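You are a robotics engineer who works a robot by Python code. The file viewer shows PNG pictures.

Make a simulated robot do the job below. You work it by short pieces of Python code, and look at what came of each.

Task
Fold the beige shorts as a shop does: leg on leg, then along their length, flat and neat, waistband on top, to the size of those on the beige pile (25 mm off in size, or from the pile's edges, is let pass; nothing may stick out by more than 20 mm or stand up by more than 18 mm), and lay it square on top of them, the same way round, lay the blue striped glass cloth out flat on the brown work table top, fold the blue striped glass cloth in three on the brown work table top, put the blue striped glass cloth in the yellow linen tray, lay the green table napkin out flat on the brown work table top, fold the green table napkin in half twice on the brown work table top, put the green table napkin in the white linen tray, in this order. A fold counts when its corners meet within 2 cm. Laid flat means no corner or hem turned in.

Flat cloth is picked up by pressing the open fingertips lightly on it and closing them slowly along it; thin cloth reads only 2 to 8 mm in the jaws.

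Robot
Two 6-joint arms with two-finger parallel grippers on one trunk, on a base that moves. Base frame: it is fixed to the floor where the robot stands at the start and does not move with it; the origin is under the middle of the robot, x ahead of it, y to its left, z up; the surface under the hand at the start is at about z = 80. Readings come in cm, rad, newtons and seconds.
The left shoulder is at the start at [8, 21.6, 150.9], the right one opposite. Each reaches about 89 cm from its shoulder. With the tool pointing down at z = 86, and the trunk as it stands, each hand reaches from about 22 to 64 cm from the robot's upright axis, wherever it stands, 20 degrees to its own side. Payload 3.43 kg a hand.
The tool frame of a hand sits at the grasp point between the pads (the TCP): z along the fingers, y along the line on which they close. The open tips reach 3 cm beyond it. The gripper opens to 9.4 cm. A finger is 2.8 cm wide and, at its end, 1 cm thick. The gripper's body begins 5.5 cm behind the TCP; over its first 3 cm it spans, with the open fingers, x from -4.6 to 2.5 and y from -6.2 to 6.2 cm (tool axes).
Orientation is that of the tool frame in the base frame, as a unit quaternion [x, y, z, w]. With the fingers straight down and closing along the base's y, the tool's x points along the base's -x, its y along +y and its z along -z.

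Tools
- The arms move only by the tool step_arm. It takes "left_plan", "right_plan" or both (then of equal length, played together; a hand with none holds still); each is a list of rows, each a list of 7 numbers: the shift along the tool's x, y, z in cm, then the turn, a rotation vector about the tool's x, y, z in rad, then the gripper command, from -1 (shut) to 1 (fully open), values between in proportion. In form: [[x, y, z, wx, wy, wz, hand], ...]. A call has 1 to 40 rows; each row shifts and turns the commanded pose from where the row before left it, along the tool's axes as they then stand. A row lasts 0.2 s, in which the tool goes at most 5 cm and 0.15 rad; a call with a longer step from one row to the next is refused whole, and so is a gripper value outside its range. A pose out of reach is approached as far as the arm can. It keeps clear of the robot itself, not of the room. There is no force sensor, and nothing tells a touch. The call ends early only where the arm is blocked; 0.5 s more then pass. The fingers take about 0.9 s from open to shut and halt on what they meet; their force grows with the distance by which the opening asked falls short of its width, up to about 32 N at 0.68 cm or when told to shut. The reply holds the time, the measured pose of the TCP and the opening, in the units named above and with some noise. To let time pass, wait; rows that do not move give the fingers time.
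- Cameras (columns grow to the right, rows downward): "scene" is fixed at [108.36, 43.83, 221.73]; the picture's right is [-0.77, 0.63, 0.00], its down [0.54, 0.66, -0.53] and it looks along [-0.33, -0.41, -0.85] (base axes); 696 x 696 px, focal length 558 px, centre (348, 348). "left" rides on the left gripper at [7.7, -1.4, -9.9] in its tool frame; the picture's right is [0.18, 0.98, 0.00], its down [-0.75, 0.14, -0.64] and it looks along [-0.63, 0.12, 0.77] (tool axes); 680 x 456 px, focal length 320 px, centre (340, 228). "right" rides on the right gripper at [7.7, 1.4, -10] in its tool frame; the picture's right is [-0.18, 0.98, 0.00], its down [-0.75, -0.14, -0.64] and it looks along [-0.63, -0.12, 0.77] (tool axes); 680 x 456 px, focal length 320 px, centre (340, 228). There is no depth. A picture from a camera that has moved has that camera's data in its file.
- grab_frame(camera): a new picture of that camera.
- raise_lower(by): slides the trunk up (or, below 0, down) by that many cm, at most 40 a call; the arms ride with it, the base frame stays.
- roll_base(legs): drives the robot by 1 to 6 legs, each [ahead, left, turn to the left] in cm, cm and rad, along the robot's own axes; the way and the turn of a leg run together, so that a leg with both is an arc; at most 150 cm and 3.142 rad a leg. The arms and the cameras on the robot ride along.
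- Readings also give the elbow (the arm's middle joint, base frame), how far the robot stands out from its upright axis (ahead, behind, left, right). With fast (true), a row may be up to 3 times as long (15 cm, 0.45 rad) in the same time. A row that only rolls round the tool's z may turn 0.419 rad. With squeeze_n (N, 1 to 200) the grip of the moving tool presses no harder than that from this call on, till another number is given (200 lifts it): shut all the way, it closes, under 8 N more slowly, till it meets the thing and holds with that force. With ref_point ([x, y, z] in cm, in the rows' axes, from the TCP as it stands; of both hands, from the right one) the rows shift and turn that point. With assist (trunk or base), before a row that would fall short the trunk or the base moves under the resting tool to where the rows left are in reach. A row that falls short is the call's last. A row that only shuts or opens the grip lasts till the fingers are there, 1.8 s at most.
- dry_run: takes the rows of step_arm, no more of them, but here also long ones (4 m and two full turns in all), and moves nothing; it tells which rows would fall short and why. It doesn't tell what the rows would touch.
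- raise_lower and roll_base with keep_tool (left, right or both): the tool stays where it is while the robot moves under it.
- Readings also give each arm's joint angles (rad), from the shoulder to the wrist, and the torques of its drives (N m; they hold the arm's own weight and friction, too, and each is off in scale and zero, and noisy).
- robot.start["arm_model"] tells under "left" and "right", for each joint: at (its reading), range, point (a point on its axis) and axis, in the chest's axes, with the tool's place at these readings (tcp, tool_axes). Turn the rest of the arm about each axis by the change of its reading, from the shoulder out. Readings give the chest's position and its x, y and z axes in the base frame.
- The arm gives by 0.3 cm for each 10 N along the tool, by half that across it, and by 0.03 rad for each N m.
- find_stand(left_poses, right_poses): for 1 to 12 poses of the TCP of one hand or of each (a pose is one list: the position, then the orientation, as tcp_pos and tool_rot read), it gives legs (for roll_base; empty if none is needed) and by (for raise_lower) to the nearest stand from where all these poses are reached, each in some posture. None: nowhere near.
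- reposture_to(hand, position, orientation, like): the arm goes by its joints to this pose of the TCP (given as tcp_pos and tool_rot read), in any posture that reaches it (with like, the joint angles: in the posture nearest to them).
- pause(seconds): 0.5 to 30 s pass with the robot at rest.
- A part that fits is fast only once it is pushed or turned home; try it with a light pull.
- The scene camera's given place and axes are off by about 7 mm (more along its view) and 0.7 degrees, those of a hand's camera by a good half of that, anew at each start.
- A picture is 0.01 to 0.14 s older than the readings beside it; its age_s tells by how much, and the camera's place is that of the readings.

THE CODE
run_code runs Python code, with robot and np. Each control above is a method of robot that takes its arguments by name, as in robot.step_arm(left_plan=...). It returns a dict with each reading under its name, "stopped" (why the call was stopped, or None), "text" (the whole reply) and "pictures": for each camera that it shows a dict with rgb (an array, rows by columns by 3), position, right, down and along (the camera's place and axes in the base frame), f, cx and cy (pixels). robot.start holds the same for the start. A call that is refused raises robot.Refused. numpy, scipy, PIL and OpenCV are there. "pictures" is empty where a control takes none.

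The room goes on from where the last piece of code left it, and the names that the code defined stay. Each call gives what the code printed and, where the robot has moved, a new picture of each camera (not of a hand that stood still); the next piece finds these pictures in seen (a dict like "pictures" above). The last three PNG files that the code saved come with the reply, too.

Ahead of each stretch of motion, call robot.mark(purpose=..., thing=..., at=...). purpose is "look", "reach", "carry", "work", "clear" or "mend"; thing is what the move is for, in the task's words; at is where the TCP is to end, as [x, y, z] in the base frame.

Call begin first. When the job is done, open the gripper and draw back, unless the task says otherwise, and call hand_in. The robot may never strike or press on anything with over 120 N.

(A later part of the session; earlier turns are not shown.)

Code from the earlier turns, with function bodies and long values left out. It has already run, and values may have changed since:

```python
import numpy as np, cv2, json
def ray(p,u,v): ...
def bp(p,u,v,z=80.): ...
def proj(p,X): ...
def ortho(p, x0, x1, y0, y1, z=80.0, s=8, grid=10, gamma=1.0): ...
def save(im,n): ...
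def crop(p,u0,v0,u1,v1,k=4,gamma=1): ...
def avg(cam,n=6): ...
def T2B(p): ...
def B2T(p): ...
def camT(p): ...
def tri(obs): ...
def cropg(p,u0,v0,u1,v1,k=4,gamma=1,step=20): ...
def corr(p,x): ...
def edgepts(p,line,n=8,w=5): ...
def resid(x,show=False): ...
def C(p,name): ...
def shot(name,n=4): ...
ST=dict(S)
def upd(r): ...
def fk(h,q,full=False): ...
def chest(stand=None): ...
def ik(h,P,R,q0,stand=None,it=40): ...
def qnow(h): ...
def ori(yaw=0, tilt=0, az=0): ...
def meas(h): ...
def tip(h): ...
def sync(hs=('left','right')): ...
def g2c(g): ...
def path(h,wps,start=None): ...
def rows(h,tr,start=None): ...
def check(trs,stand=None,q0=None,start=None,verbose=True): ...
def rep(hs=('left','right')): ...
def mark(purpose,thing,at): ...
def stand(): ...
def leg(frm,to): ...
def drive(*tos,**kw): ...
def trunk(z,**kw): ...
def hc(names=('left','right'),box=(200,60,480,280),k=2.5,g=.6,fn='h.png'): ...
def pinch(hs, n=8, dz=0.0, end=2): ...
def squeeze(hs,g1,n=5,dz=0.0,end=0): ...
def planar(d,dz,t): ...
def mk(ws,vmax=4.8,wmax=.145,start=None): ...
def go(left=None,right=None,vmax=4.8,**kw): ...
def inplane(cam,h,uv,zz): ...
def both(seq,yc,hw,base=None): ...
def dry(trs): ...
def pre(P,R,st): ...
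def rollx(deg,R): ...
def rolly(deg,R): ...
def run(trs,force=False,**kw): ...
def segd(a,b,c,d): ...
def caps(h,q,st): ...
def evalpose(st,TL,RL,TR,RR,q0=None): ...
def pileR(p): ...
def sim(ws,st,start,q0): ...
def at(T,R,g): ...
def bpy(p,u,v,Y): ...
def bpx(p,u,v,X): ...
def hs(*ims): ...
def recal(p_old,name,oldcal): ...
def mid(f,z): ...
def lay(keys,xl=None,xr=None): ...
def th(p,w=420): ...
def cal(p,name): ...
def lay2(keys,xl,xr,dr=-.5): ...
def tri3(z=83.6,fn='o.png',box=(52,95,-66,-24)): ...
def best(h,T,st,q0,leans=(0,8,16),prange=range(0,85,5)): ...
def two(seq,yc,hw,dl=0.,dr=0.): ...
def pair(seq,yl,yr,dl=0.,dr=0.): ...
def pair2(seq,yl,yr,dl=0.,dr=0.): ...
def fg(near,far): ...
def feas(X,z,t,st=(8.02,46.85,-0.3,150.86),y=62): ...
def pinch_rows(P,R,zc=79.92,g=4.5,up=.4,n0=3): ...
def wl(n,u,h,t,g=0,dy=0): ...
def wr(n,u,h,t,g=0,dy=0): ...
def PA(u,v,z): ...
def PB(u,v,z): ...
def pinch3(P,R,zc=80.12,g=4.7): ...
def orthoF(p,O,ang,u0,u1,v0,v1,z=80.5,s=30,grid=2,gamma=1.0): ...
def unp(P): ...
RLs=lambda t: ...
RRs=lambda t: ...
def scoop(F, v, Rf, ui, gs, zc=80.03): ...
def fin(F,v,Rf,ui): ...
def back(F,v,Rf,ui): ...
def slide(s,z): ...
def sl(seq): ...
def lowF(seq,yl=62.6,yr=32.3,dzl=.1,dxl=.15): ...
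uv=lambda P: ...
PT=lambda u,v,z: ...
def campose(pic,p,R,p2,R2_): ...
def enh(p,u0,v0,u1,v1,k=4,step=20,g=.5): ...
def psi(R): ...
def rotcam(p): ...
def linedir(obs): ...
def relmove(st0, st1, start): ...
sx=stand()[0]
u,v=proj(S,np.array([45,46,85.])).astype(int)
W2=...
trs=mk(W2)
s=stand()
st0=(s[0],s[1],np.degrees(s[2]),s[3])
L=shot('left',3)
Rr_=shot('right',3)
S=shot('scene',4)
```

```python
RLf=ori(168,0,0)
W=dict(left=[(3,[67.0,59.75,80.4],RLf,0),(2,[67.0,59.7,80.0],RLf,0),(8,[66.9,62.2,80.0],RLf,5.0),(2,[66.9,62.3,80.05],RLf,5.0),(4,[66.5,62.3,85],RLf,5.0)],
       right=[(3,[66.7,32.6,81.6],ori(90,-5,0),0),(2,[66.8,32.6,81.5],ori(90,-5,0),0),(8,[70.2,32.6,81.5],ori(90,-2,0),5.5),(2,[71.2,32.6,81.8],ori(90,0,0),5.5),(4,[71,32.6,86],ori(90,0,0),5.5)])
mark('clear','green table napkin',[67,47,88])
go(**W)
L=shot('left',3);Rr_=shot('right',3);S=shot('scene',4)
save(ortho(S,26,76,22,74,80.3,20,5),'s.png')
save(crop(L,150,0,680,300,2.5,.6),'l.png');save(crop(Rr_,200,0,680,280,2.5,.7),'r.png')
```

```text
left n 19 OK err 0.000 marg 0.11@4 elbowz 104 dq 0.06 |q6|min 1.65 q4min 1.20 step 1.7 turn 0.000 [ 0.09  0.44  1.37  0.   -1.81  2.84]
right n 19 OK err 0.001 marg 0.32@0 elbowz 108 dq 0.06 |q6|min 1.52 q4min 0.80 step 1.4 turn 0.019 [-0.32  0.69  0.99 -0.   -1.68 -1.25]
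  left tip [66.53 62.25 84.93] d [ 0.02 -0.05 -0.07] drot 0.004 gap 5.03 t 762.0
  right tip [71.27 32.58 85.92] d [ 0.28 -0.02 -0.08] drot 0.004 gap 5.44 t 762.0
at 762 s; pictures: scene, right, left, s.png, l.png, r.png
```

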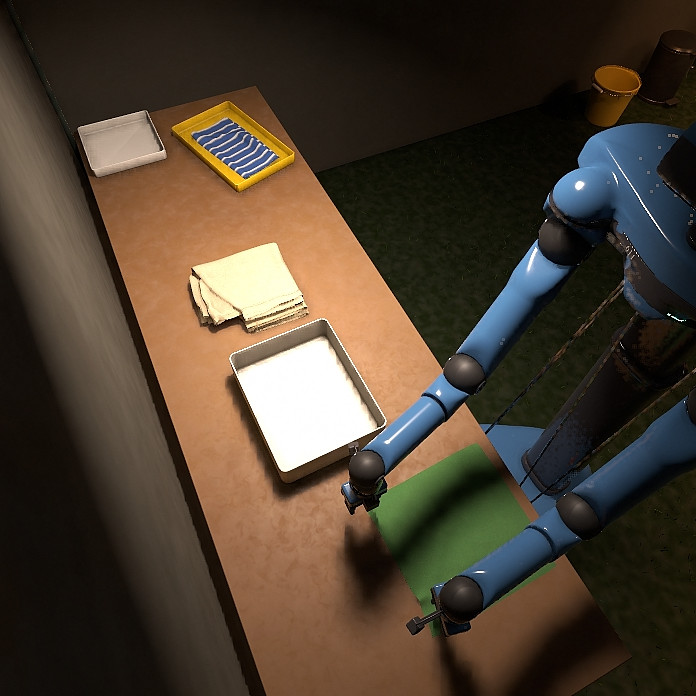

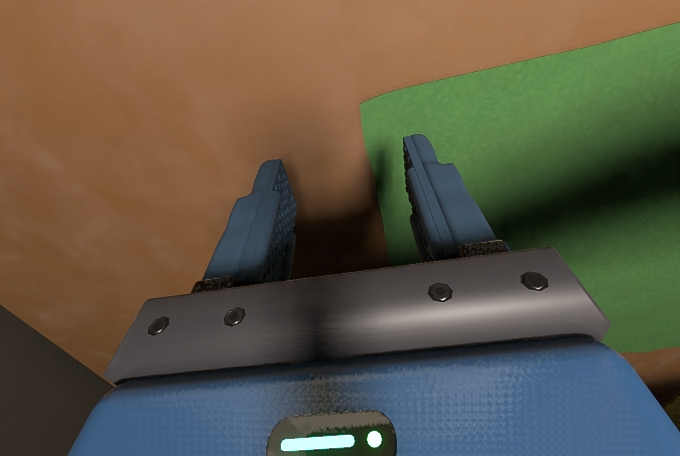

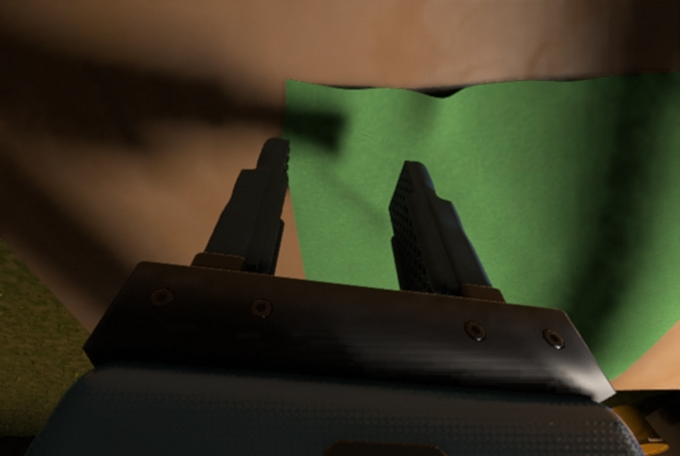

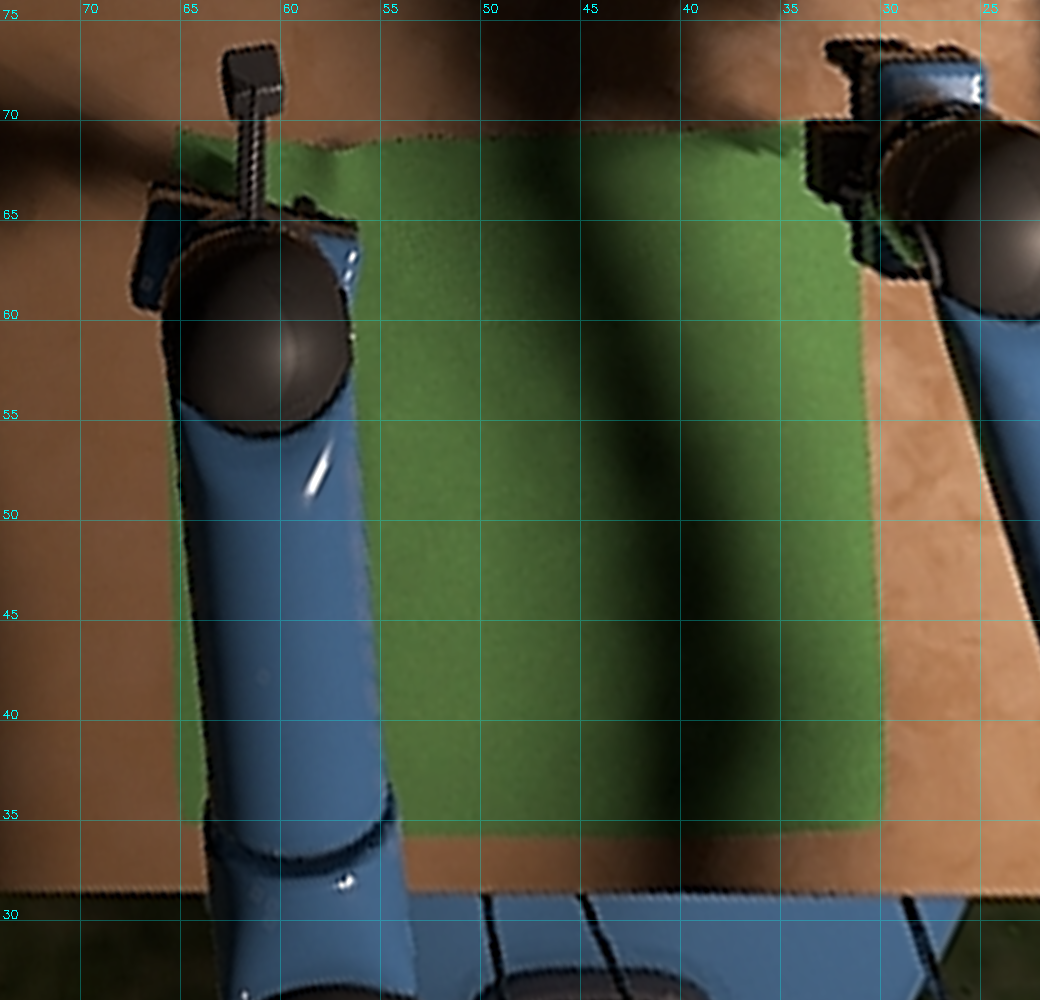

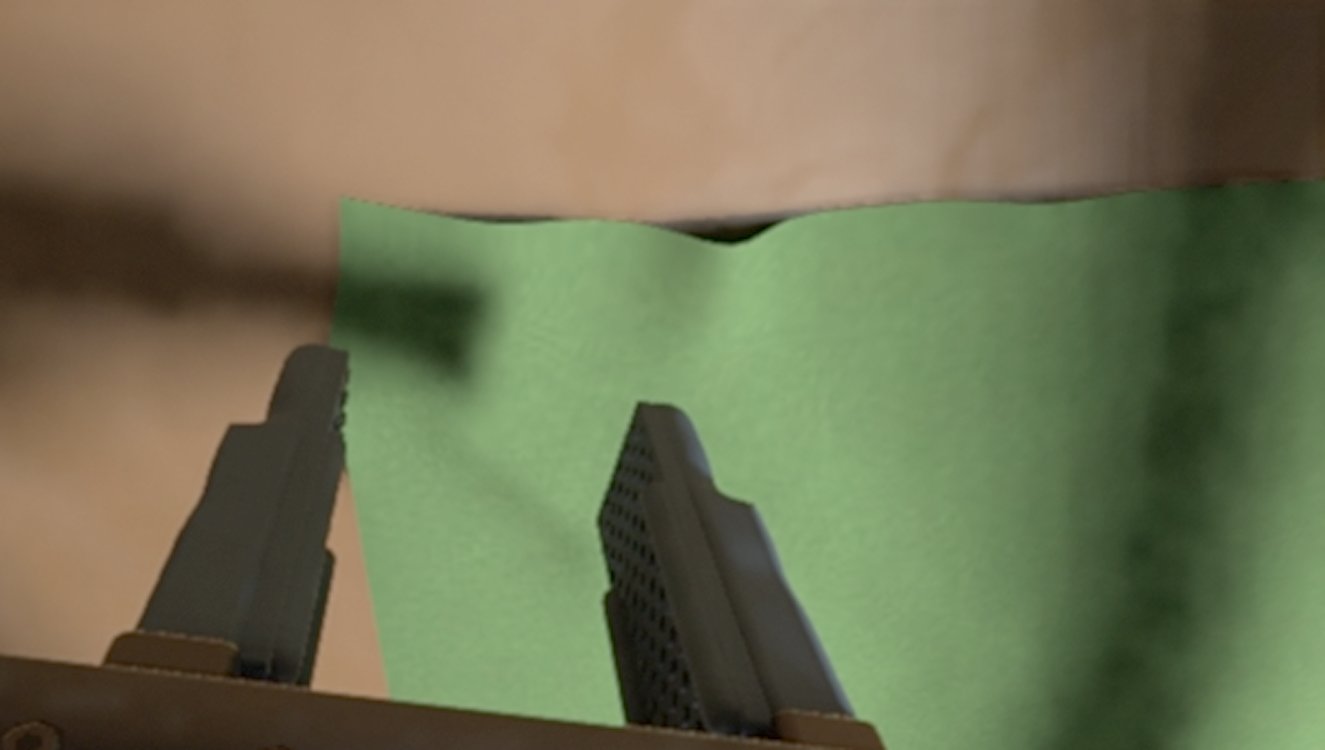

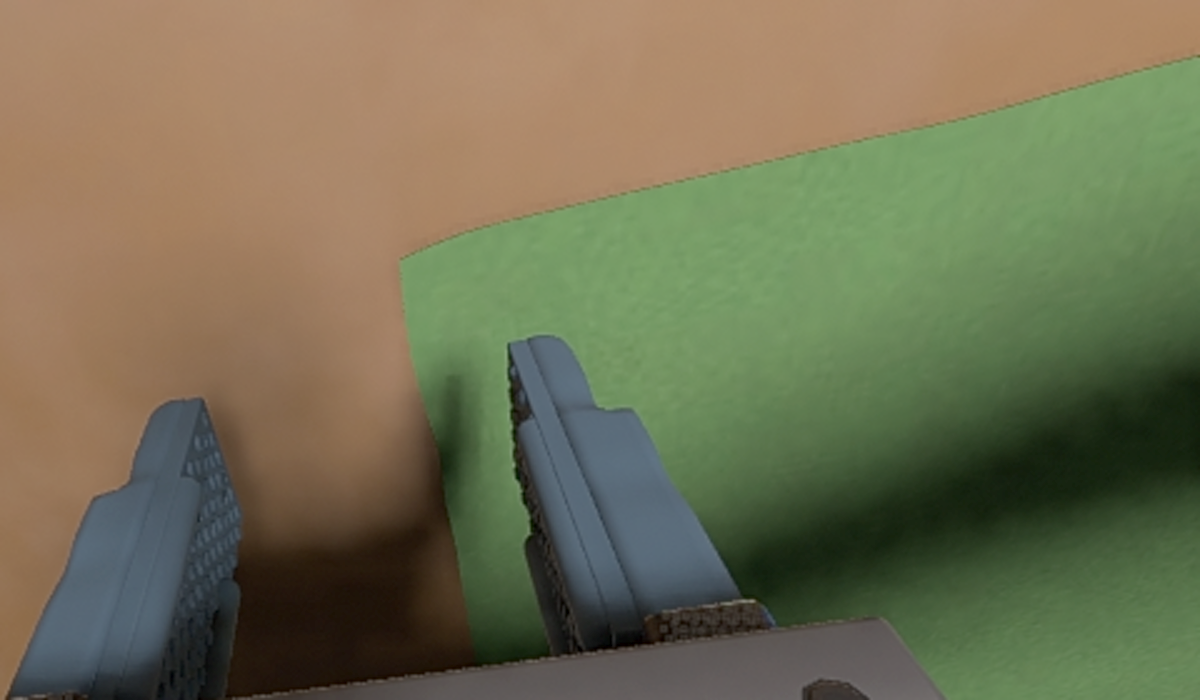

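```python
Lf,Rf,Sf=L,Rr_,S
print('far-left',bp(L,287,79.5,80.25),'far-right',bp(Rr_,360,103,80.25))
print('right edge',[bp(Rr_,u,v,80.25).round(2) for u,v in ((440,82),(560,53),(678,22))])
poses=[('pinch',47.6,80,0),('up',55,96.5,15),('mid',46,91,25),('end',36,81.7,30),('rel',31,84,30)]
res=[]
for ys in (4,10,16,22,28):
  for hd in (25,33,42,50,58):
    for tz in (136,142,148):
      st=(8.5,ys,hd,tz);sc=9;cl=99
      for nm,Y,z,t in poses:
        o,c=evalpose(st,[36.4,Y,z],ori(0,t,90),[67.4,Y,z],ori(180,t,90),dict(left=[0,.2,1.7,0,-1.5,-.5],right=[-.3,.5,1.,0,-1.5,-.8]))
        sc=min(sc,o['left'][0],o['right'][0]);cl=min(cl,c)
      res.append((round(float(sc),2),round(float(cl),1),ys,hd,tz))
for r in sorted(res,reverse=True)[:15]: print(r)
```

```text
far-left [69.78132915 64.78861545 80.25      ] far-right [69.74524982 31.23079502 80.25      ]
right edge [array([65.2 , 30.92, 80.25]), array([58.96, 30.61, 80.25]), array([53.47, 30.23, 80.25])]
(0.06, 1.8, 10, 58, 142)
(0.01, -2.8, 16, 58, 142)
(-0.01, -0.5, 16, 50, 142)
(-0.02, 1.8, 10, 58, 136)
(-0.02, 0.4, 16, 58, 148)
(-0.06, -7.4, 22, 58, 142)
(-0.08, -2.9, 16, 58, 136)
(-0.08, -5.2, 22, 50, 142)
(-0.08, -7.2, 28, 42, 142)
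(-0.09, -0.9, 22, 50, 148)
(-0.09, -1.0, 22, 33, 142)
(-0.1, -5.2, 28, 33, 142)
(-0.11, 3.8, 10, 50, 136)
(-0.12, -3.5, 28, 25, 142)
(-0.13, -0.6, 16, 50, 136)
at 762 s; pictures: none, as the robot has not moved
```

```python
g0=dict(left=[0,.2,1.7,0,-1.5,-.5],right=[-.3,.5,1.,0,-1.5,-.8])
for nm,z,t in (('pinch',80,0),('up',96.5,10),('end',81.7,28)):
  print(nm)
  for tz in (136,143,150.8):
    for hd in (35,45,55,65):
      row=[]
      for dy in (18,24,30,36,42,48):
        o,c=evalpose((9,0,hd,tz),[36.4,dy,z],ori(0,t,90),[67.4,dy,z],ori(180,t,90),g0)
        row.append('%5.2f/%5.2f/%4.0f'%(o['left'][0],max(o['right'][0],-9),c))
      print(' ',tz,hd,' | '.join(row))
```

```text
pinch
  136 35  0.20/ 0.34/  10 |  0.20/ 0.44/  12 |  0.18/ 0.28/  14 |  0.20/-9.00/  17 |  0.22/-9.00/  17 |  0.24/-9.00/  16
  136 45  0.19/ 0.21/   9 |  0.21/ 0.35/  12 |  0.12/ 0.45/  14 |  0.22/ 0.18/  16 |  0.25/-9.00/  18 |  0.28/-9.00/  18
  136 55  0.23/ 0.25/   8 |  0.22/ 0.24/  11 |  0.24/ 0.35/  13 |  0.26/ 0.46/  15 |  0.28/-0.01/  17 |  0.34/-9.00/  18
  136 65  0.25/ 0.20/   6 |  0.26/ 0.26/   9 |  0.26/ 0.26/  12 |  0.31/ 0.36/  14 |  0.36/ 0.45/  15 |  0.43/-6.36/  17
  143 35  0.41/ 0.51/  11 |  0.42/ 0.25/  14 |  0.39/-8.69/  17 |  0.42/-9.00/  17 |  0.44/-9.00/  17 |  0.46/-9.00/  16
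  143 45  0.40/ 0.40/  10 |  0.43/ 0.58/  13 |  0.43/ 0.17/  15 |  0.43/-9.00/  18 |  0.47/-9.00/  17 |  0.51/-9.00/  17
  143 55  0.45/ 0.44/   8 |  0.43/ 0.45/  11 |  0.46/ 0.53/  14 |  0.49/ 0.08/  16 |  0.46/-9.00/  18 |  0.52/-9.00/  18
  143 65  0.47/ 0.35/   6 |  0.49/ 0.48/  10 |  0.45/ 0.45/  12 |  0.53/ 0.40/  15 |  0.55/-2.25/  19 |  0.30/-9.00/  18
  150.8 35  0.67/-2.49/  21 |  0.67/-9.00/  18 |  0.59/-9.00/  17 |  0.66/-9.00/  16 |  0.68/-9.00/  16 |  0.60/-9.00/  15
  150.8 45  0.63/ 0.35/  13 |  0.69/-3.02/  20 |  0.70/-9.00/  18 |  0.72/-9.00/  17 |  0.52/-9.00/  17 |  0.40/-9.00/  16
  150.8 55  0.72/ 0.44/  11 |  0.61/ 0.32/  14 |  0.62/-4.74/  16 |  0.52/-9.00/  18 |  0.32/-9.00/  18 | -2.27/-9.00/  17
  150.8 65  0.56/ 0.34/  10 |  0.49/ 0.48/  12 |  0.42/ 0.23/  15 |  0.20/-7.18/  17 | -13.48/-9.00/  19 | -13.47/-9.00/  19
up
  136 35 -0.35/-0.05/   8 | -0.33/ 0.01/  10 | -0.29/ 0.12/  13 | -0.32/ 0.24/  14 | -0.23/ 0.27/  15 | -0.19/-9.00/  17
  136 45 -0.31/-0.11/   7 | -0.33/-0.08/  10 | -0.25/ 0.02/  12 | -0.21/ 0.14/  14 | -0.19/ 0.27/  15 | -0.13/ 0.21/  16
  136 55 -0.26/-0.18/   5 | -0.24/-0.10/   8 | -0.22/-0.08/  11 | -0.17/ 0.04/  13 | -0.12/ 0.16/  15 | -0.12/ 0.31/  16
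  136 65 -0.31/-0.19/   3 | -0.19/-0.19/   6 | -0.15/-0.08/   9 | -0.11/-0.01/  12 | -0.05/ 0.05/  14 |  0.02/ 0.18/  16
  143 35 -0.19/ 0.14/   9 | -0.10/ 0.20/  11 | -0.15/ 0.30/  13 | -0.04/ 0.44/  14 |  0.00/-0.89/  16 |  0.05/-9.00/  17
  143 45 -0.09/ 0.09/   7 | -0.08/ 0.10/  11 | -0.04/ 0.21/  13 | -0.05/ 0.32/  14 |  0.03/ 0.47/  15 |  0.08/-4.99/  17
  143 55 -0.06/ 0.03/   5 | -0.03/ 0.10/   9 | -0.01/ 0.12/  12 |  0.03/ 0.23/  14 |  0.04/ 0.35/  15 |  0.13/ 0.39/  16
  143 65 -0.05/ 0.02/   3 |  0.01/ 0.03/   7 | -0.04/ 0.11/  10 |  0.08/ 0.13/  13 |  0.13/ 0.24/  14 |  0.20/ 0.37/  15
  150.8 35  0.10/ 0.37/   8 |  0.15/ 0.40/  11 |  0.12/ 0.54/  13 |  0.21/ 0.09/  15 |  0.24/-9.00/  17 |  0.28/-9.00/  17
  150.8 45  0.14/ 0.32/   8 |  0.16/ 0.29/  10 |  0.20/ 0.44/  12 |  0.21/ 0.56/  14 |  0.27/ 0.04/  16 |  0.31/-9.00/  17
  150.8 55  0.17/ 0.27/   6 |  0.11/ 0.33/   9 |  0.22/ 0.35/  11 |  0.26/ 0.45/  13 |  0.26/ 0.50/  15 |  0.35/-2.26/  20
  150.8 65  0.20/ 0.25/   3 |  0.23/ 0.27/   7 |  0.18/ 0.34/  10 |  0.30/ 0.35/  12 |  0.36/ 0.46/  14 |  0.43/ 0.35/  16
end
  136 35  0.06/ 0.32/   5 |  0.10/ 0.42/   8 |  0.21/ 0.50/  11 |  0.29/ 0.54/  13 |  0.36/ 0.01/  15 |  0.45/-9.00/  17
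  136 45  0.11/ 0.26/   3 |  0.17/ 0.40/   7 |  0.23/ 0.49/  10 |  0.32/ 0.56/  12 |  0.35/ 0.53/  14 |  0.46/-1.04/  17
  136 55  0.11/ 0.25/   1 |  0.21/ 0.31/   5 |  0.28/ 0.46/   8 |  0.35/ 0.54/  11 |  0.43/ 0.60/  13 |  0.45/ 0.47/  15
  136 65  0.22/ 0.11/  -2 |  0.25/ 0.29/   3 |  0.33/ 0.33/   7 |  0.41/ 0.50/  10 |  0.47/ 0.58/  12 |  0.56/ 0.63/  14
  143 35  0.26/ 0.19/   6 |  0.28/ 0.31/   9 |  0.40/ 0.37/  12 |  0.49/-0.01/  16 |  0.53/-9.00/  17 |  0.64/-9.00/  17
  143 45  0.30/ 0.13/   4 |  0.36/ 0.29/   8 |  0.42/ 0.39/  11 |  0.51/ 0.44/  13 |  0.49/-1.48/  17 |  0.65/-9.00/  18
  143 55  0.28/ 0.14/   2 |  0.41/ 0.20/   6 |  0.48/ 0.35/   9 |  0.54/ 0.44/  12 |  0.63/ 0.43/  14 |  0.71/-7.27/  17
  143 65  0.42/ 0.07/  -1 |  0.42/ 0.19/   3 |  0.53/ 0.23/   7 |  0.61/ 0.40/  10 |  0.65/ 0.48/  13 |  0.65/ 0.33/  15
  150.8 35  0.50/ 0.07/  11 |  0.56/ 0.09/  14 |  0.61/-8.72/  18 |  0.71/-9.00/  17 |  0.80/-9.00/  17 |  0.79/-9.00/  17
  150.8 45  0.51/ 0.06/   9 |  0.60/ 0.15/  11 |  0.59/ 0.17/  15 |  0.74/-7.31/  16 |  0.76/-9.00/  18 |  0.67/-9.00/  18
  150.8 55  0.57/-0.00/   7 |  0.60/ 0.13/  10 |  0.66/ 0.21/  12 |  0.56/ 0.12/  16 |  0.53/-9.00/  16 |  0.40/-9.00/  18
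  150.8 65  0.42/-0.06/   5 |  0.48/ 0.04/   8 |  0.49/ 0.17/  11 |  0.40/ 0.25/  13 |  0.30/-0.16/  17 | -0.07/-9.00/  17
at 762 s; pictures: none, as the robot has not moved
```

```python
poses=[('hover',47.6,91,0),('pinch',47.6,80,0),('up',60,96.3,10),('mid',52,91,20),('end',42,81.7,28),('rel',38,83,25)]
res=[]
for ys in (17,19,21,23,25):
  for hd in (45,50,55,60):
    for tz in (145,147,149):
      st=(8.3,ys,hd,tz);sc=9;cl=99
      for nm,Y,z,t in poses:
        o,c=evalpose(st,[36.4,Y,z],ori(0,t,90),[67.4,Y,z],ori(180,t,90),g0)
        sc=min(sc,o['left'][0],o['right'][0]);cl=min(cl,c)
      res.append((round(float(sc),2),round(float(cl),1),ys,hd,tz))
for r in sorted([r for r in res if r[1]>4],reverse=True)[:10]: print(r)
print({k:v for k,v in ST.items() if 'out' in k or 'stand' in k or 'reach' in k})
```

```text
(0.17, 4.2, 17, 60, 147)
(0.13, 5.7, 17, 50, 145)
(0.13, 4.1, 19, 55, 147)
(0.12, 5.4, 17, 60, 149)
(0.12, 4.6, 17, 55, 145)
(0.11, 5.4, 17, 55, 147)
(0.11, 4.4, 19, 50, 145)
(0.09, 4.1, 21, 55, 149)
(0.09, 4.1, 19, 60, 149)
(0.08, 5.3, 19, 50, 147)
{'stands out': [68.8, 38.7, 37.0, 36.3], "left joints allow a turn about the tool's z of": [5.76, -0.175], "right joints allow a turn about the tool's z of": [4.189, -1.745], 'left hand out of reach, approached as far as the arm can': 'row 1'}
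at 762 s; pictures: none, as the robot has not moved
```

```python
stF=(7.8,17.5,55,147)
mark('reach','green table napkin',[52,47.6,95])
trunk(147)
PLp,RLp=pre([36.4,47.6,92],ori(0,0,0),stF);PRp,RRp=pre([67.4,48,93],ori(180,0,0),stF);print(PLp,PRp)
W=dict(left=[(10,[57,48,95],ori(60,3,0),4.5),(12,PLp,RLp,4.5)],right=[(10,[68,15,95],ori(108,0,0),4.5),(12,PRp,RRp,4.5)])
trs=mk(W);check(trs);dry(trs)
```

```text
trunk 147.1 None
[49.27396372 29.91052861 92.14      ] [67.42429183  4.77637675 93.14      ]
left n 34 OK err 0.001 marg 0.16@11 elbowz 112 dq 0.11 |q6|min 1.78 q4min 1.37 step 1.5 turn 0.137 [-0.7   0.22  1.57  0.   -1.78 -0.26]
right n 34 OK err 0.001 marg 0.26@13 elbowz 117 dq 0.05 |q6|min 1.66 q4min 0.97 step 1.5 turn 0.023 [ 0.19  0.48  1.2  -0.   -1.68 -2.37]
every row is in reach
at 764 s; pictures: scene, right, left
```

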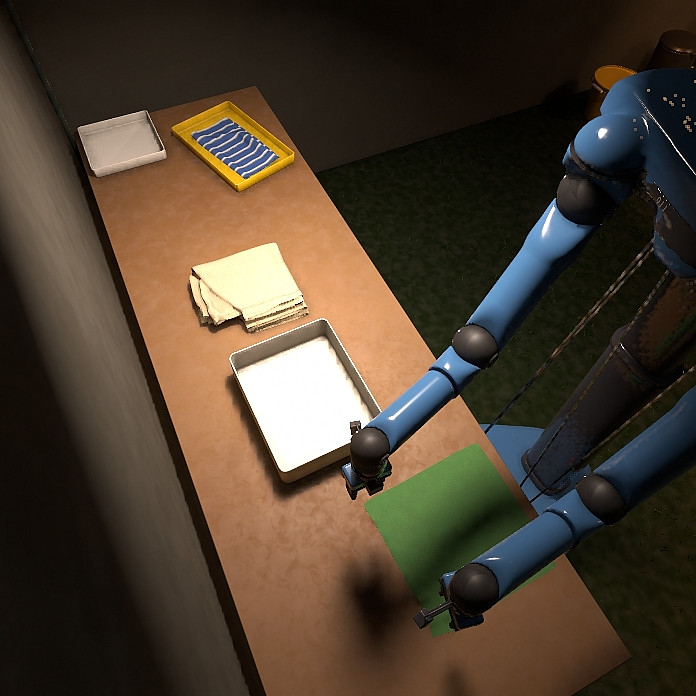

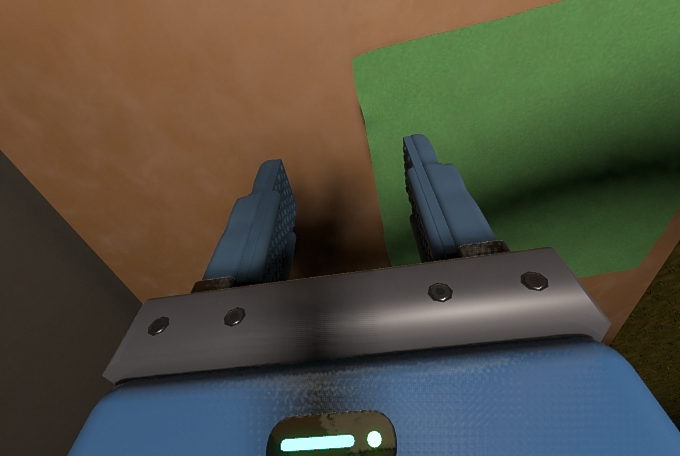

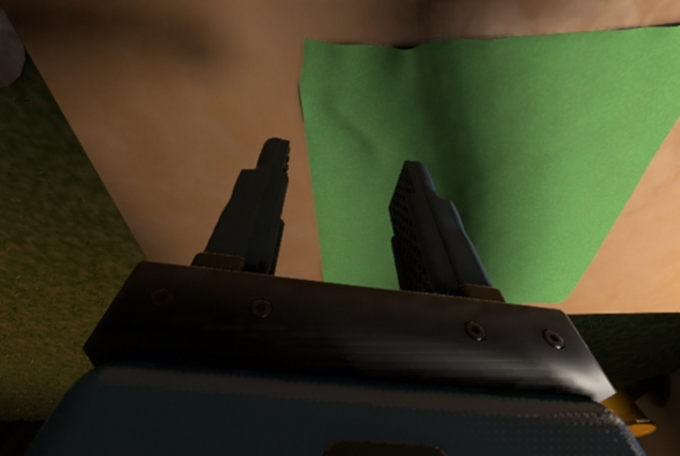

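```python
run(trs)
drive((7.8,17.5,55))
rep()
L=shot('left',5);Rr_=shot('right',5);S=shot('scene',6)
save(ortho(S,26,76,22,74,80.25,20,5),'s.png')
save(ortho(L,30,60,26,70,80.25,25,5),'l.png');save(ortho(Rr_,45,75,26,70,80.25,25,5),'r.png')
```

```text
left n 34 OK err 0.001 marg 0.16@11 elbowz 112 dq 0.11 |q6|min 1.78 q4min 1.37 step 1.5 turn 0.137 [-0.7   0.22  1.57  0.   -1.78 -0.26]
right n 34 OK err 0.001 marg 0.26@13 elbowz 117 dq 0.05 |q6|min 1.66 q4min 0.97 step 1.5 turn 0.023 [ 0.19  0.48  1.2  -0.   -1.68 -2.37]
  left tip [49.41 29.87 92.29] d [ 0.15 -0.02  0.15] drot 0.006 gap 4.54 t 771.2
  right tip [67.43  4.85 93.18] d [0.   0.07 0.04] drot 0.005 gap 4.57 t 771.2
drive [[-9.24, -16.83, 0.96]] stopped None stand [ 8.1 17.4] 56.3 deg z 147.1 dt 2.8
  left tip [36.01 48.2  92.29] d [0. 0. 0.] drot 0.000 gap 4.54 t 774.0
  right tip [66.87 49.23 93.24] d [0. 0. 0.] drot 0.000 gap 4.57 t 774.0
at 774 s; pictures: scene, right, left, s.png, l.png, r.png
```

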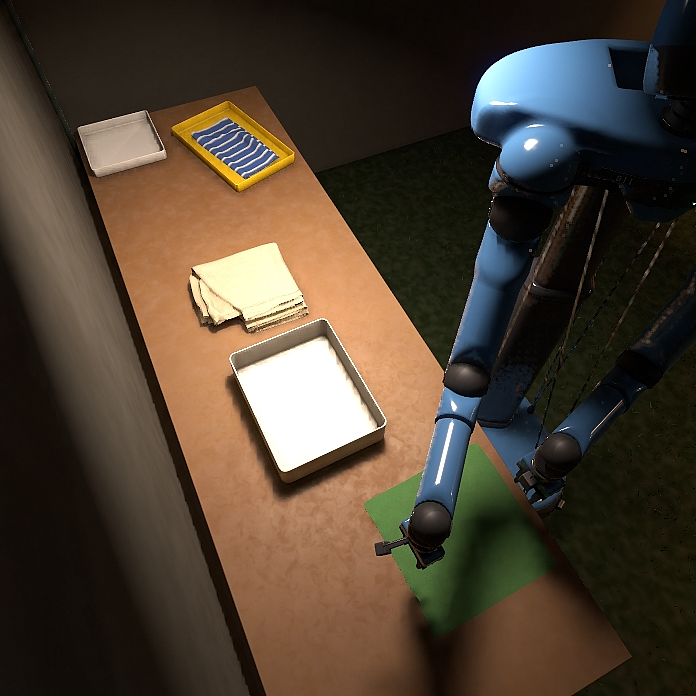

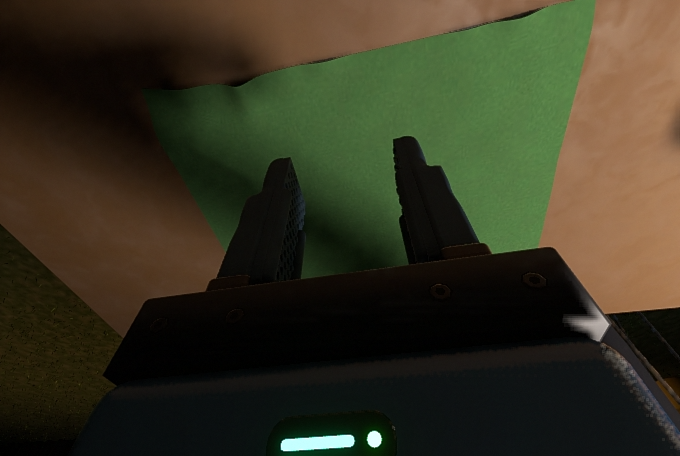

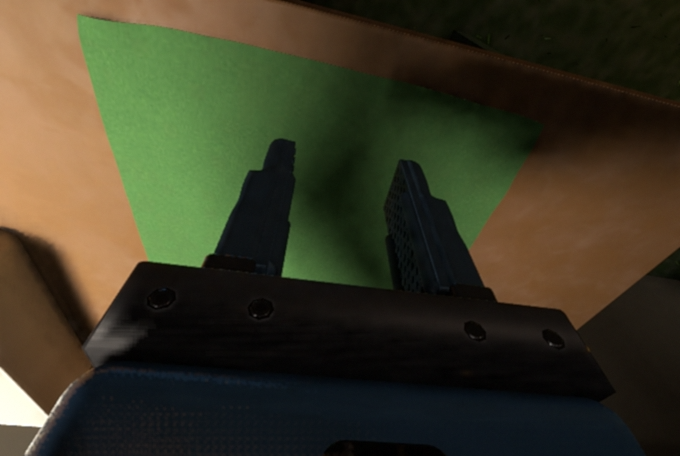

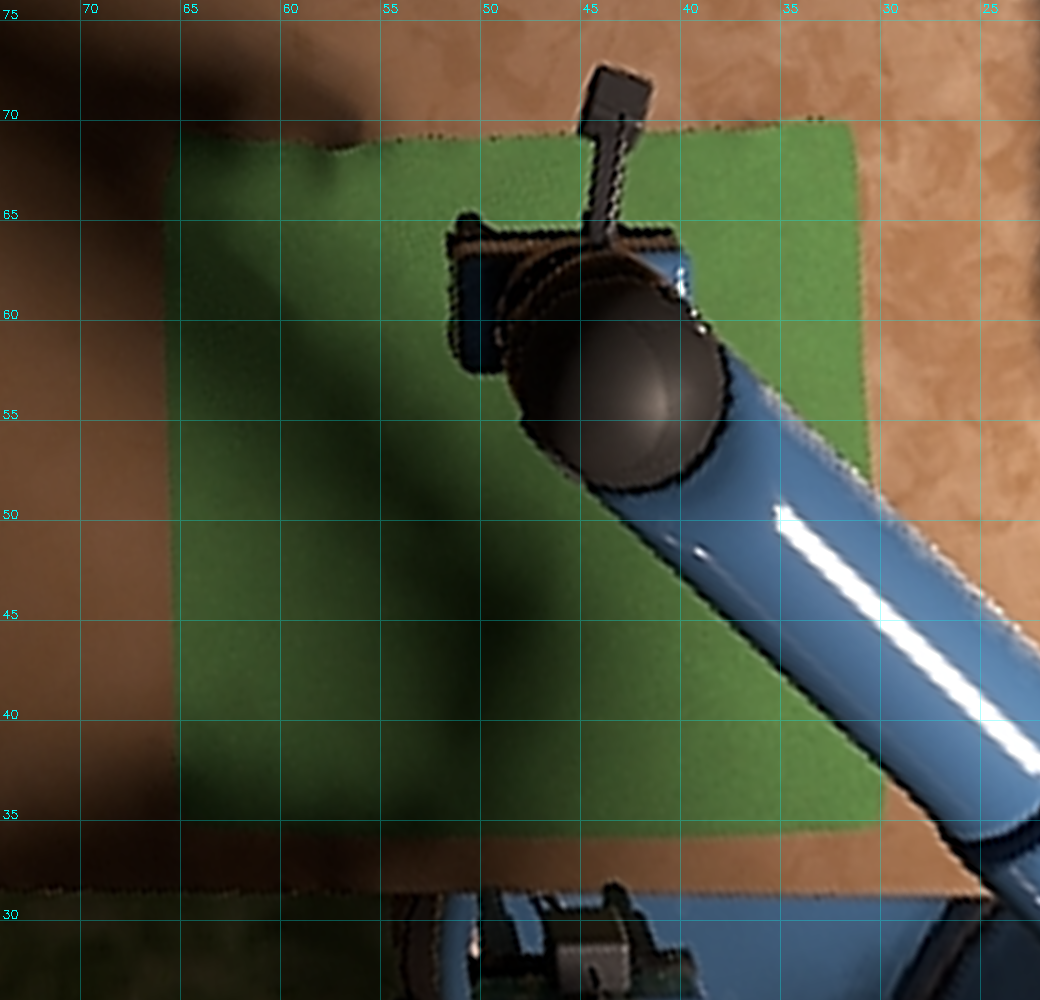

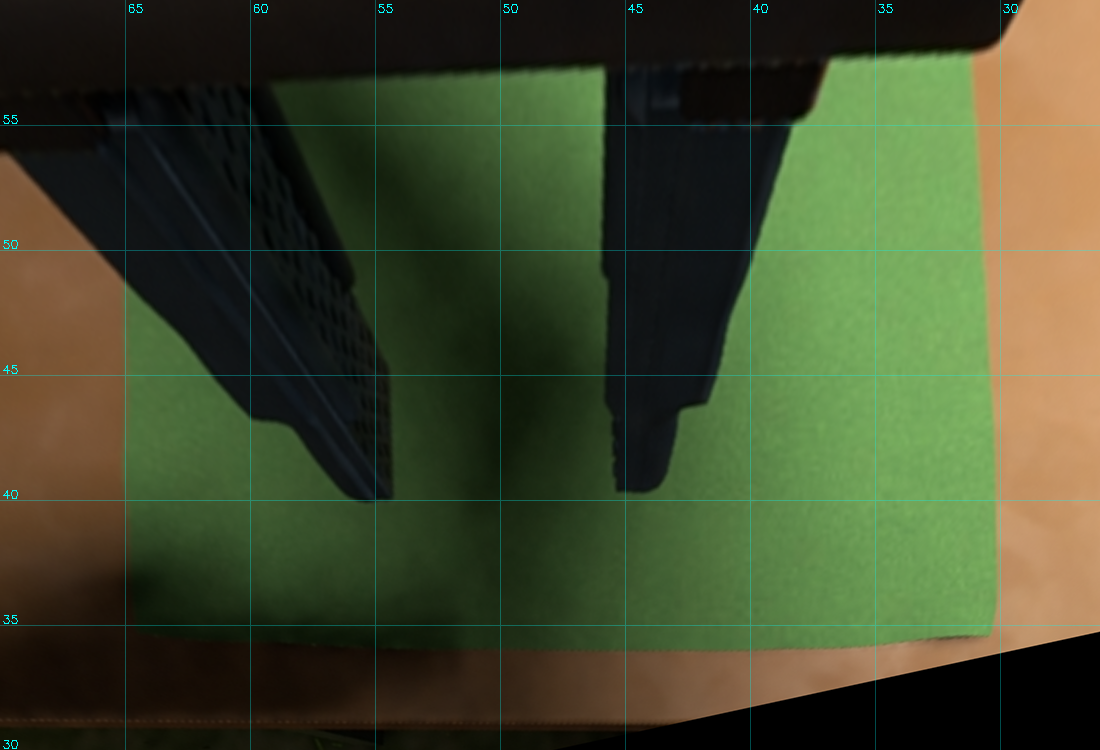

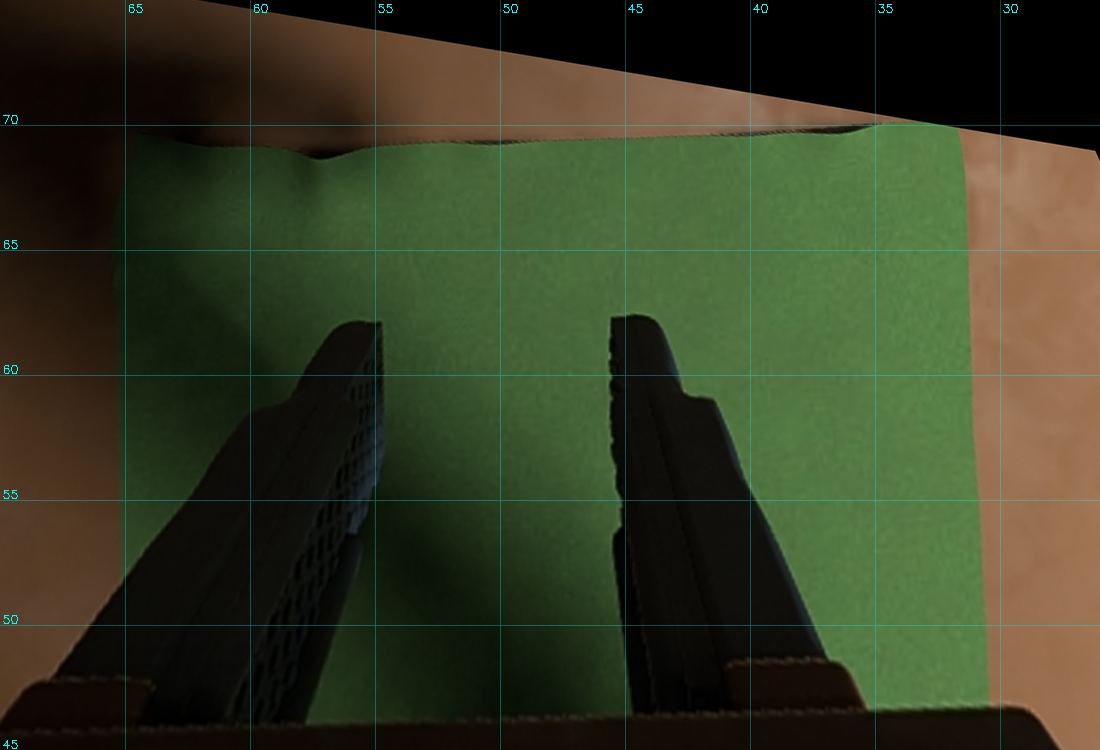

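```python
yw=1.6
P1L=[36.0,47.55];P1R=[67.4,48.45]
mark('reach','green table napkin',[52,48,83])
W=dict(left=pinch_rows(P1L,ori(yw,0,0),n0=6),right=pinch_rows(P1R,ori(180+yw,0,0),n0=6))
go(**W)
L=shot('left',3);Rr_=shot('right',3);S=shot('scene',4)
save(ortho(S,26,76,22,74,80.25,20,5),'s.png')
```

```text
left n 21 OK err 0.001 marg 0.24@0 elbowz 112 dq 0.09 |q6|min 1.39 q4min 1.14 step 2.6 turn 0.001 [-0.71  0.24  1.16  0.   -1.4  -0.24]
right n 21 OK err 0.001 marg 0.34@0 elbowz 117 dq 0.15 |q6|min 1.13 q4min 0.48 step 2.9 turn 0.002 [ 0.2   0.62  0.54 -0.   -1.17 -2.39]
  left tip [35.87 47.48 80.43] d [-0.14 -0.05  0.03] drot 0.007 gap 0.21 t 782.1
  right tip [67.49 48.52 80.36] d [ 0.08  0.07 -0.04] drot 0.003 gap 0.23 t 782.1
at 782 s; pictures: scene, right, left, s.png
```

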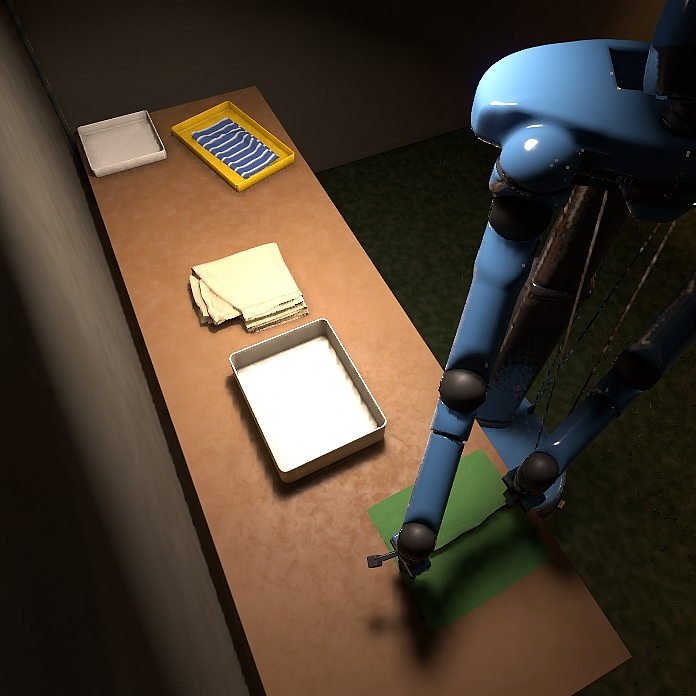

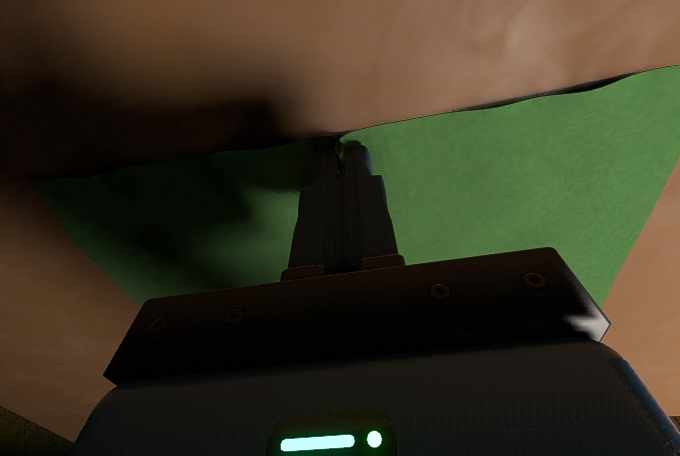

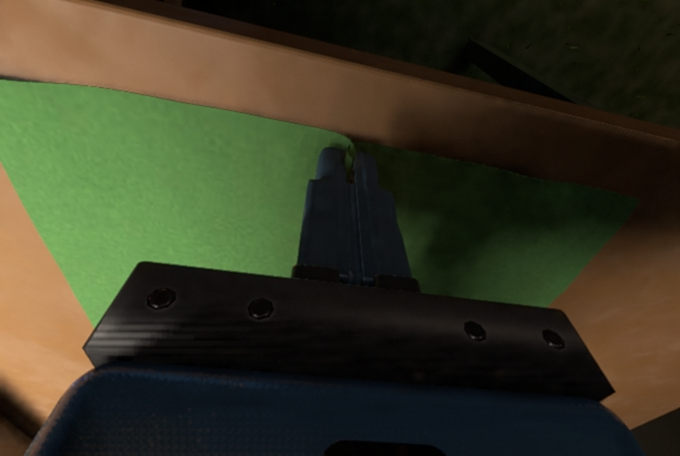

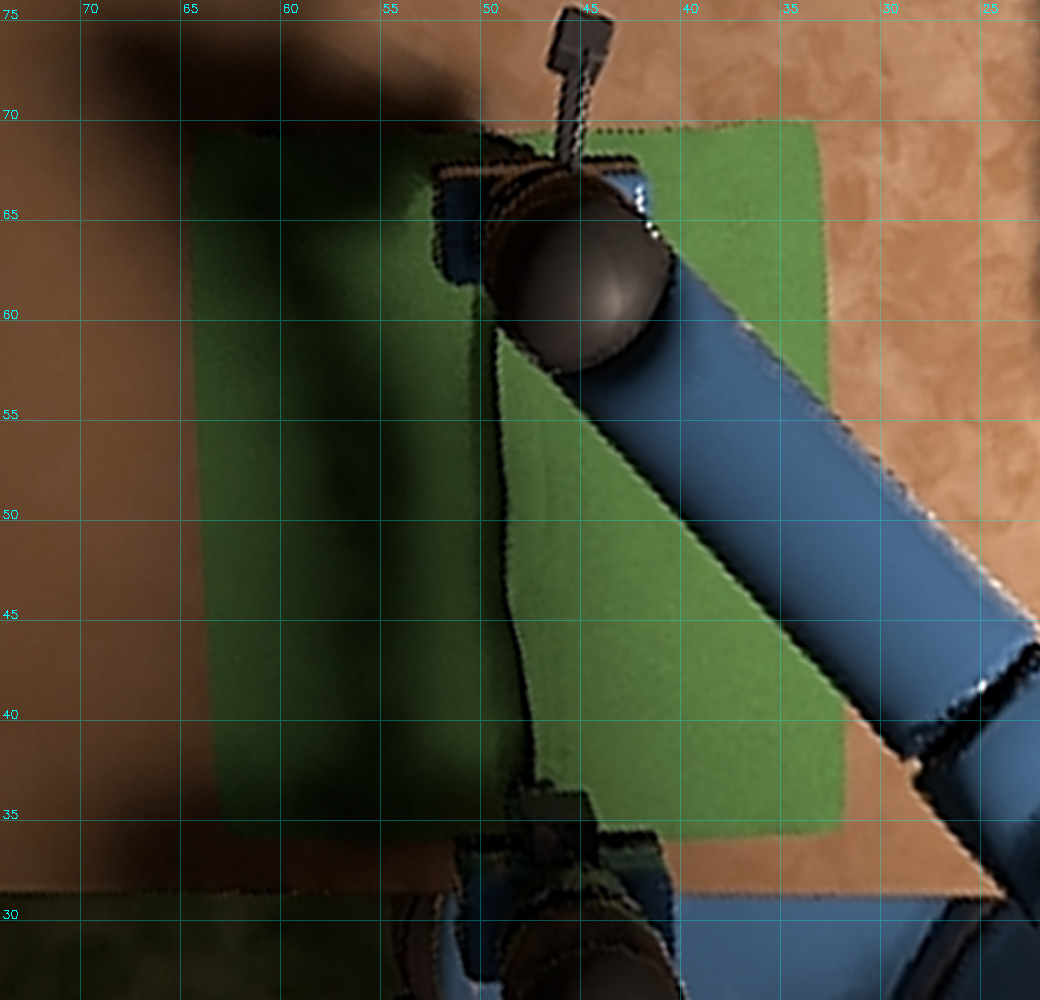

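```python
def nf(seq,xl=35.9,xr=67.45,dy=0.):
    return dict(left=[(n,[xl,Y,z],ori(0,t,90),g) for n,Y,z,t,g in seq],right=[(n,[xr,Y+dy,z],ori(180,t,90),g) for n,Y,z,t,g in seq])
up=[(4,49,87,2,0),(4,53,94.5,6,0),(7,60.5,97,10,0)]
lay=[(3,58.5,95.3,12,0),(2,55.5,94.6,14,0),(2,52.5,93,17,0),(3,48.3,89.6,21,0),(3,44.3,85.2,25,0),(4,41.3,81.7,28,0)]
rel=[(4,40.6,81.9,28,2.5),(3,37.6,83,26,3),(3,37,88,20,3)]
trs=mk(nf(up+lay+rel));check(trs)
for k in (len(trs['left'])-7,len(trs['left'])-4,len(trs['left'])-1):
    s=stand();a,b=trs['left'][k],trs['right'][k]
    print(evalpose((s[0],s[1],np.degrees(s[2]),s[3]),a[0]+3*a[1][:,2],a[1],b[0]+3*b[1][:,2],b[1],g0)[1])
print(robot.dry_run(**{h+'_plan':rows(h,tr[::2]) for h,tr in trs.items()})['text'])
```

```text
left n 42 OK err 0.001 marg 0.18@10 elbowz 112 dq 0.11 |q6|min 1.43 q4min 1.15 step 2.5 turn 0.041 [-1.15  0.18  1.45 -0.35 -1.68  0.14]
right n 42 OK err 0.001 marg 0.16@37 elbowz 112 dq 0.14 |q6|min 1.19 q4min 0.63 step 2.5 turn 0.041 [ 0.56  0.14  1.5   0.32 -1.49 -2.72]
6.724604799334717
4.455015260792166
3.6938185422624343
left hand would fall short: row 15, 16, 17, 19, 20 (row 15: the arm would meet the robot's body; short by 2.7 cm and 0.035 rad; no clear posture reaches the last pose from here; it does with the base -10.0 cm ahead and 0.0 to the left; it does with the tool turned by [-0.506, 0.122, 0.0] rad about the base axes; with assist the robot looks for a place from which the rows are in reach)
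at 782 s; pictures: scene
```

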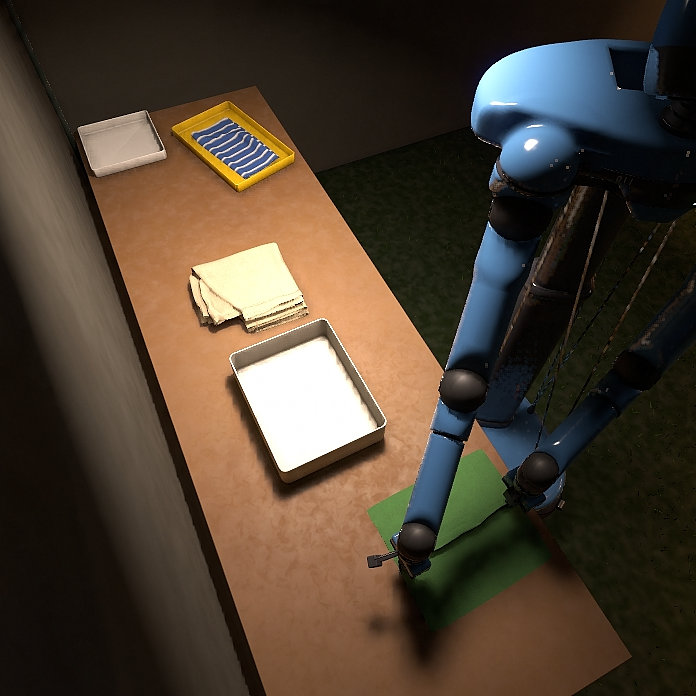

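```python
def foldpath(y0,te,t0=18):
    up=[(4,49.5,87,3,0),(4,55,94.5,10,0),(7,y0,97,t0,0)]
    tt=lambda f:t0+(te-t0)*f
    lay=[(3,y0-2,95.3,tt(.1),0),(2,y0-5,94.6,tt(.2),0),(2,y0-8,93,tt(.4),0),(3,y0-12.2,89.6,tt(.6),0),(3,y0-16.2,85.2,tt(.8),0),(4,y0-19.2,81.7,te,0)]
    rel=[(4,y0-19.9,81.9,te,2.5),(3,y0-22.7,83,te-6,3),(3,y0-23,88,te-14,3)]
    return up,lay,rel
for y0,te,t0 in ((65,24,18),(67,26,22),(69,28,25),(70,30,28)):
    up,lay,rel=foldpath(y0,te,t0);trs=mk(nf(up+lay+rel));print(y0,te);check(trs)
    print(robot.dry_run(**{h+'_plan':rows(h,tr[1::2]) for h,tr in trs.items()})['text'][:230])
```

```text
65 24
left n 42 OK err 0.001 marg 0.23@7 elbowz 112 dq 0.09 |q6|min 1.41 q4min 1.20 step 2.6 turn 0.052 [-0.94  0.16  1.5  -0.17 -1.66 -0.06]
right n 42 OK err 0.001 marg 0.31@35 elbowz 113 dq 0.14 |q6|min 1.15 q4min 0.63 step 2.6 turn 0.052 [ 0.37  0.27  1.36  0.14 -1.53 -2.53]
left hand would fall short: row 19 (row 19: the arm would meet the robot's body; short by 1.7 cm and 0.052 rad; another posture of the arm reaches the last pose; with assist the robot looks for a place from which the rows are in r
67 26
left n 42 OK err 0.001 marg 0.23@7 elbowz 112 dq 0.09 |q6|min 1.39 q4min 1.19 step 2.6 turn 0.052 [-0.91  0.16  1.5  -0.21 -1.64 -0.09]
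right n 42 OK err 0.001 marg 0.31@35 elbowz 113 dq 0.14 |q6|min 1.11 q4min 0.63 step 2.6 turn 0.052 [ 0.35  0.29  1.32  0.17 -1.49 -2.52]
every row is in reach
69 28
left n 42 OK err 0.001 marg 0.23@7 elbowz 112 dq 0.09 |q6|min 1.37 q4min 1.17 step 2.6 turn 0.052 [-0.88  0.17  1.49 -0.24 -1.63 -0.12]
right n 42 OK err 0.001 marg 0.30@35 elbowz 113 dq 0.14 |q6|min 1.05 q4min 0.63 step 2.6 turn 0.052 [ 0.33  0.31  1.28  0.2  -1.45 -2.5 ]
every row is in reach
70 30
left n 42 OK err 0.001 marg 0.23@7 elbowz 112 dq 0.10 |q6|min 1.35 q4min 1.15 step 2.7 turn 0.052 [-0.88  0.17  1.48 -0.28 -1.61 -0.12]
right n 42 OK err 0.001 marg 0.28@35 elbowz 114 dq 0.14 |q6|min 1.02 q4min 0.63 step 2.7 turn 0.052 [ 0.33  0.32  1.27  0.22 -1.42 -2.5 ]
every row is in reach
at 782 s; pictures: scene
```

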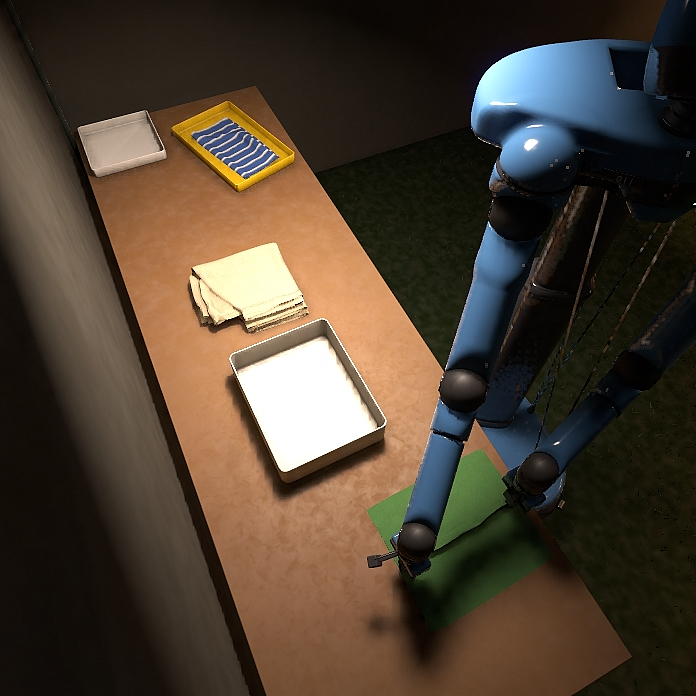

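```python
up,lay,rel=foldpath(68,27,24)
up=[(4,49,87,3,0),(4,53.5,95,9,0),(5,62,97.3,18,0),(5,68,97.2,24,0)]
mark('work','green table napkin',[52,67,100])
go(**nf(up))
ims=[]
for i in range(2):
    L=shot('left',1);Rr_=shot('right',1)
    ims.append(np.hstack([crop(L,150,0,560,280,2,.5),crop(Rr_,120,0,530,280,2,.5)]))
save(np.vstack(ims),'lr.png')
```

```text
left n 18 OK err 0.001 marg 0.20@8 elbowz 112 dq 0.08 |q6|min 1.43 q4min 1.20 step 2.6 turn 0.033 [-0.49  0.33  1.5  -0.37 -1.62 -0.55]
right n 18 OK err 0.001 marg 0.40@7 elbowz 116 dq 0.14 |q6|min 1.22 q4min 0.64 step 2.6 turn 0.033 [ 0.09  0.76  0.78  0.27 -1.22 -2.3 ]
  left tip [35.86 68.14 97.24] d [-0.05  0.14  0.04] drot 0.006 gap 0.21 t 786.7
  right tip [67.48 67.94 97.25] d [ 0.03 -0.06  0.05] drot 0.003 gap 0.23 t 786.7
at 787 s; pictures: scene, right, left, lr.png
```

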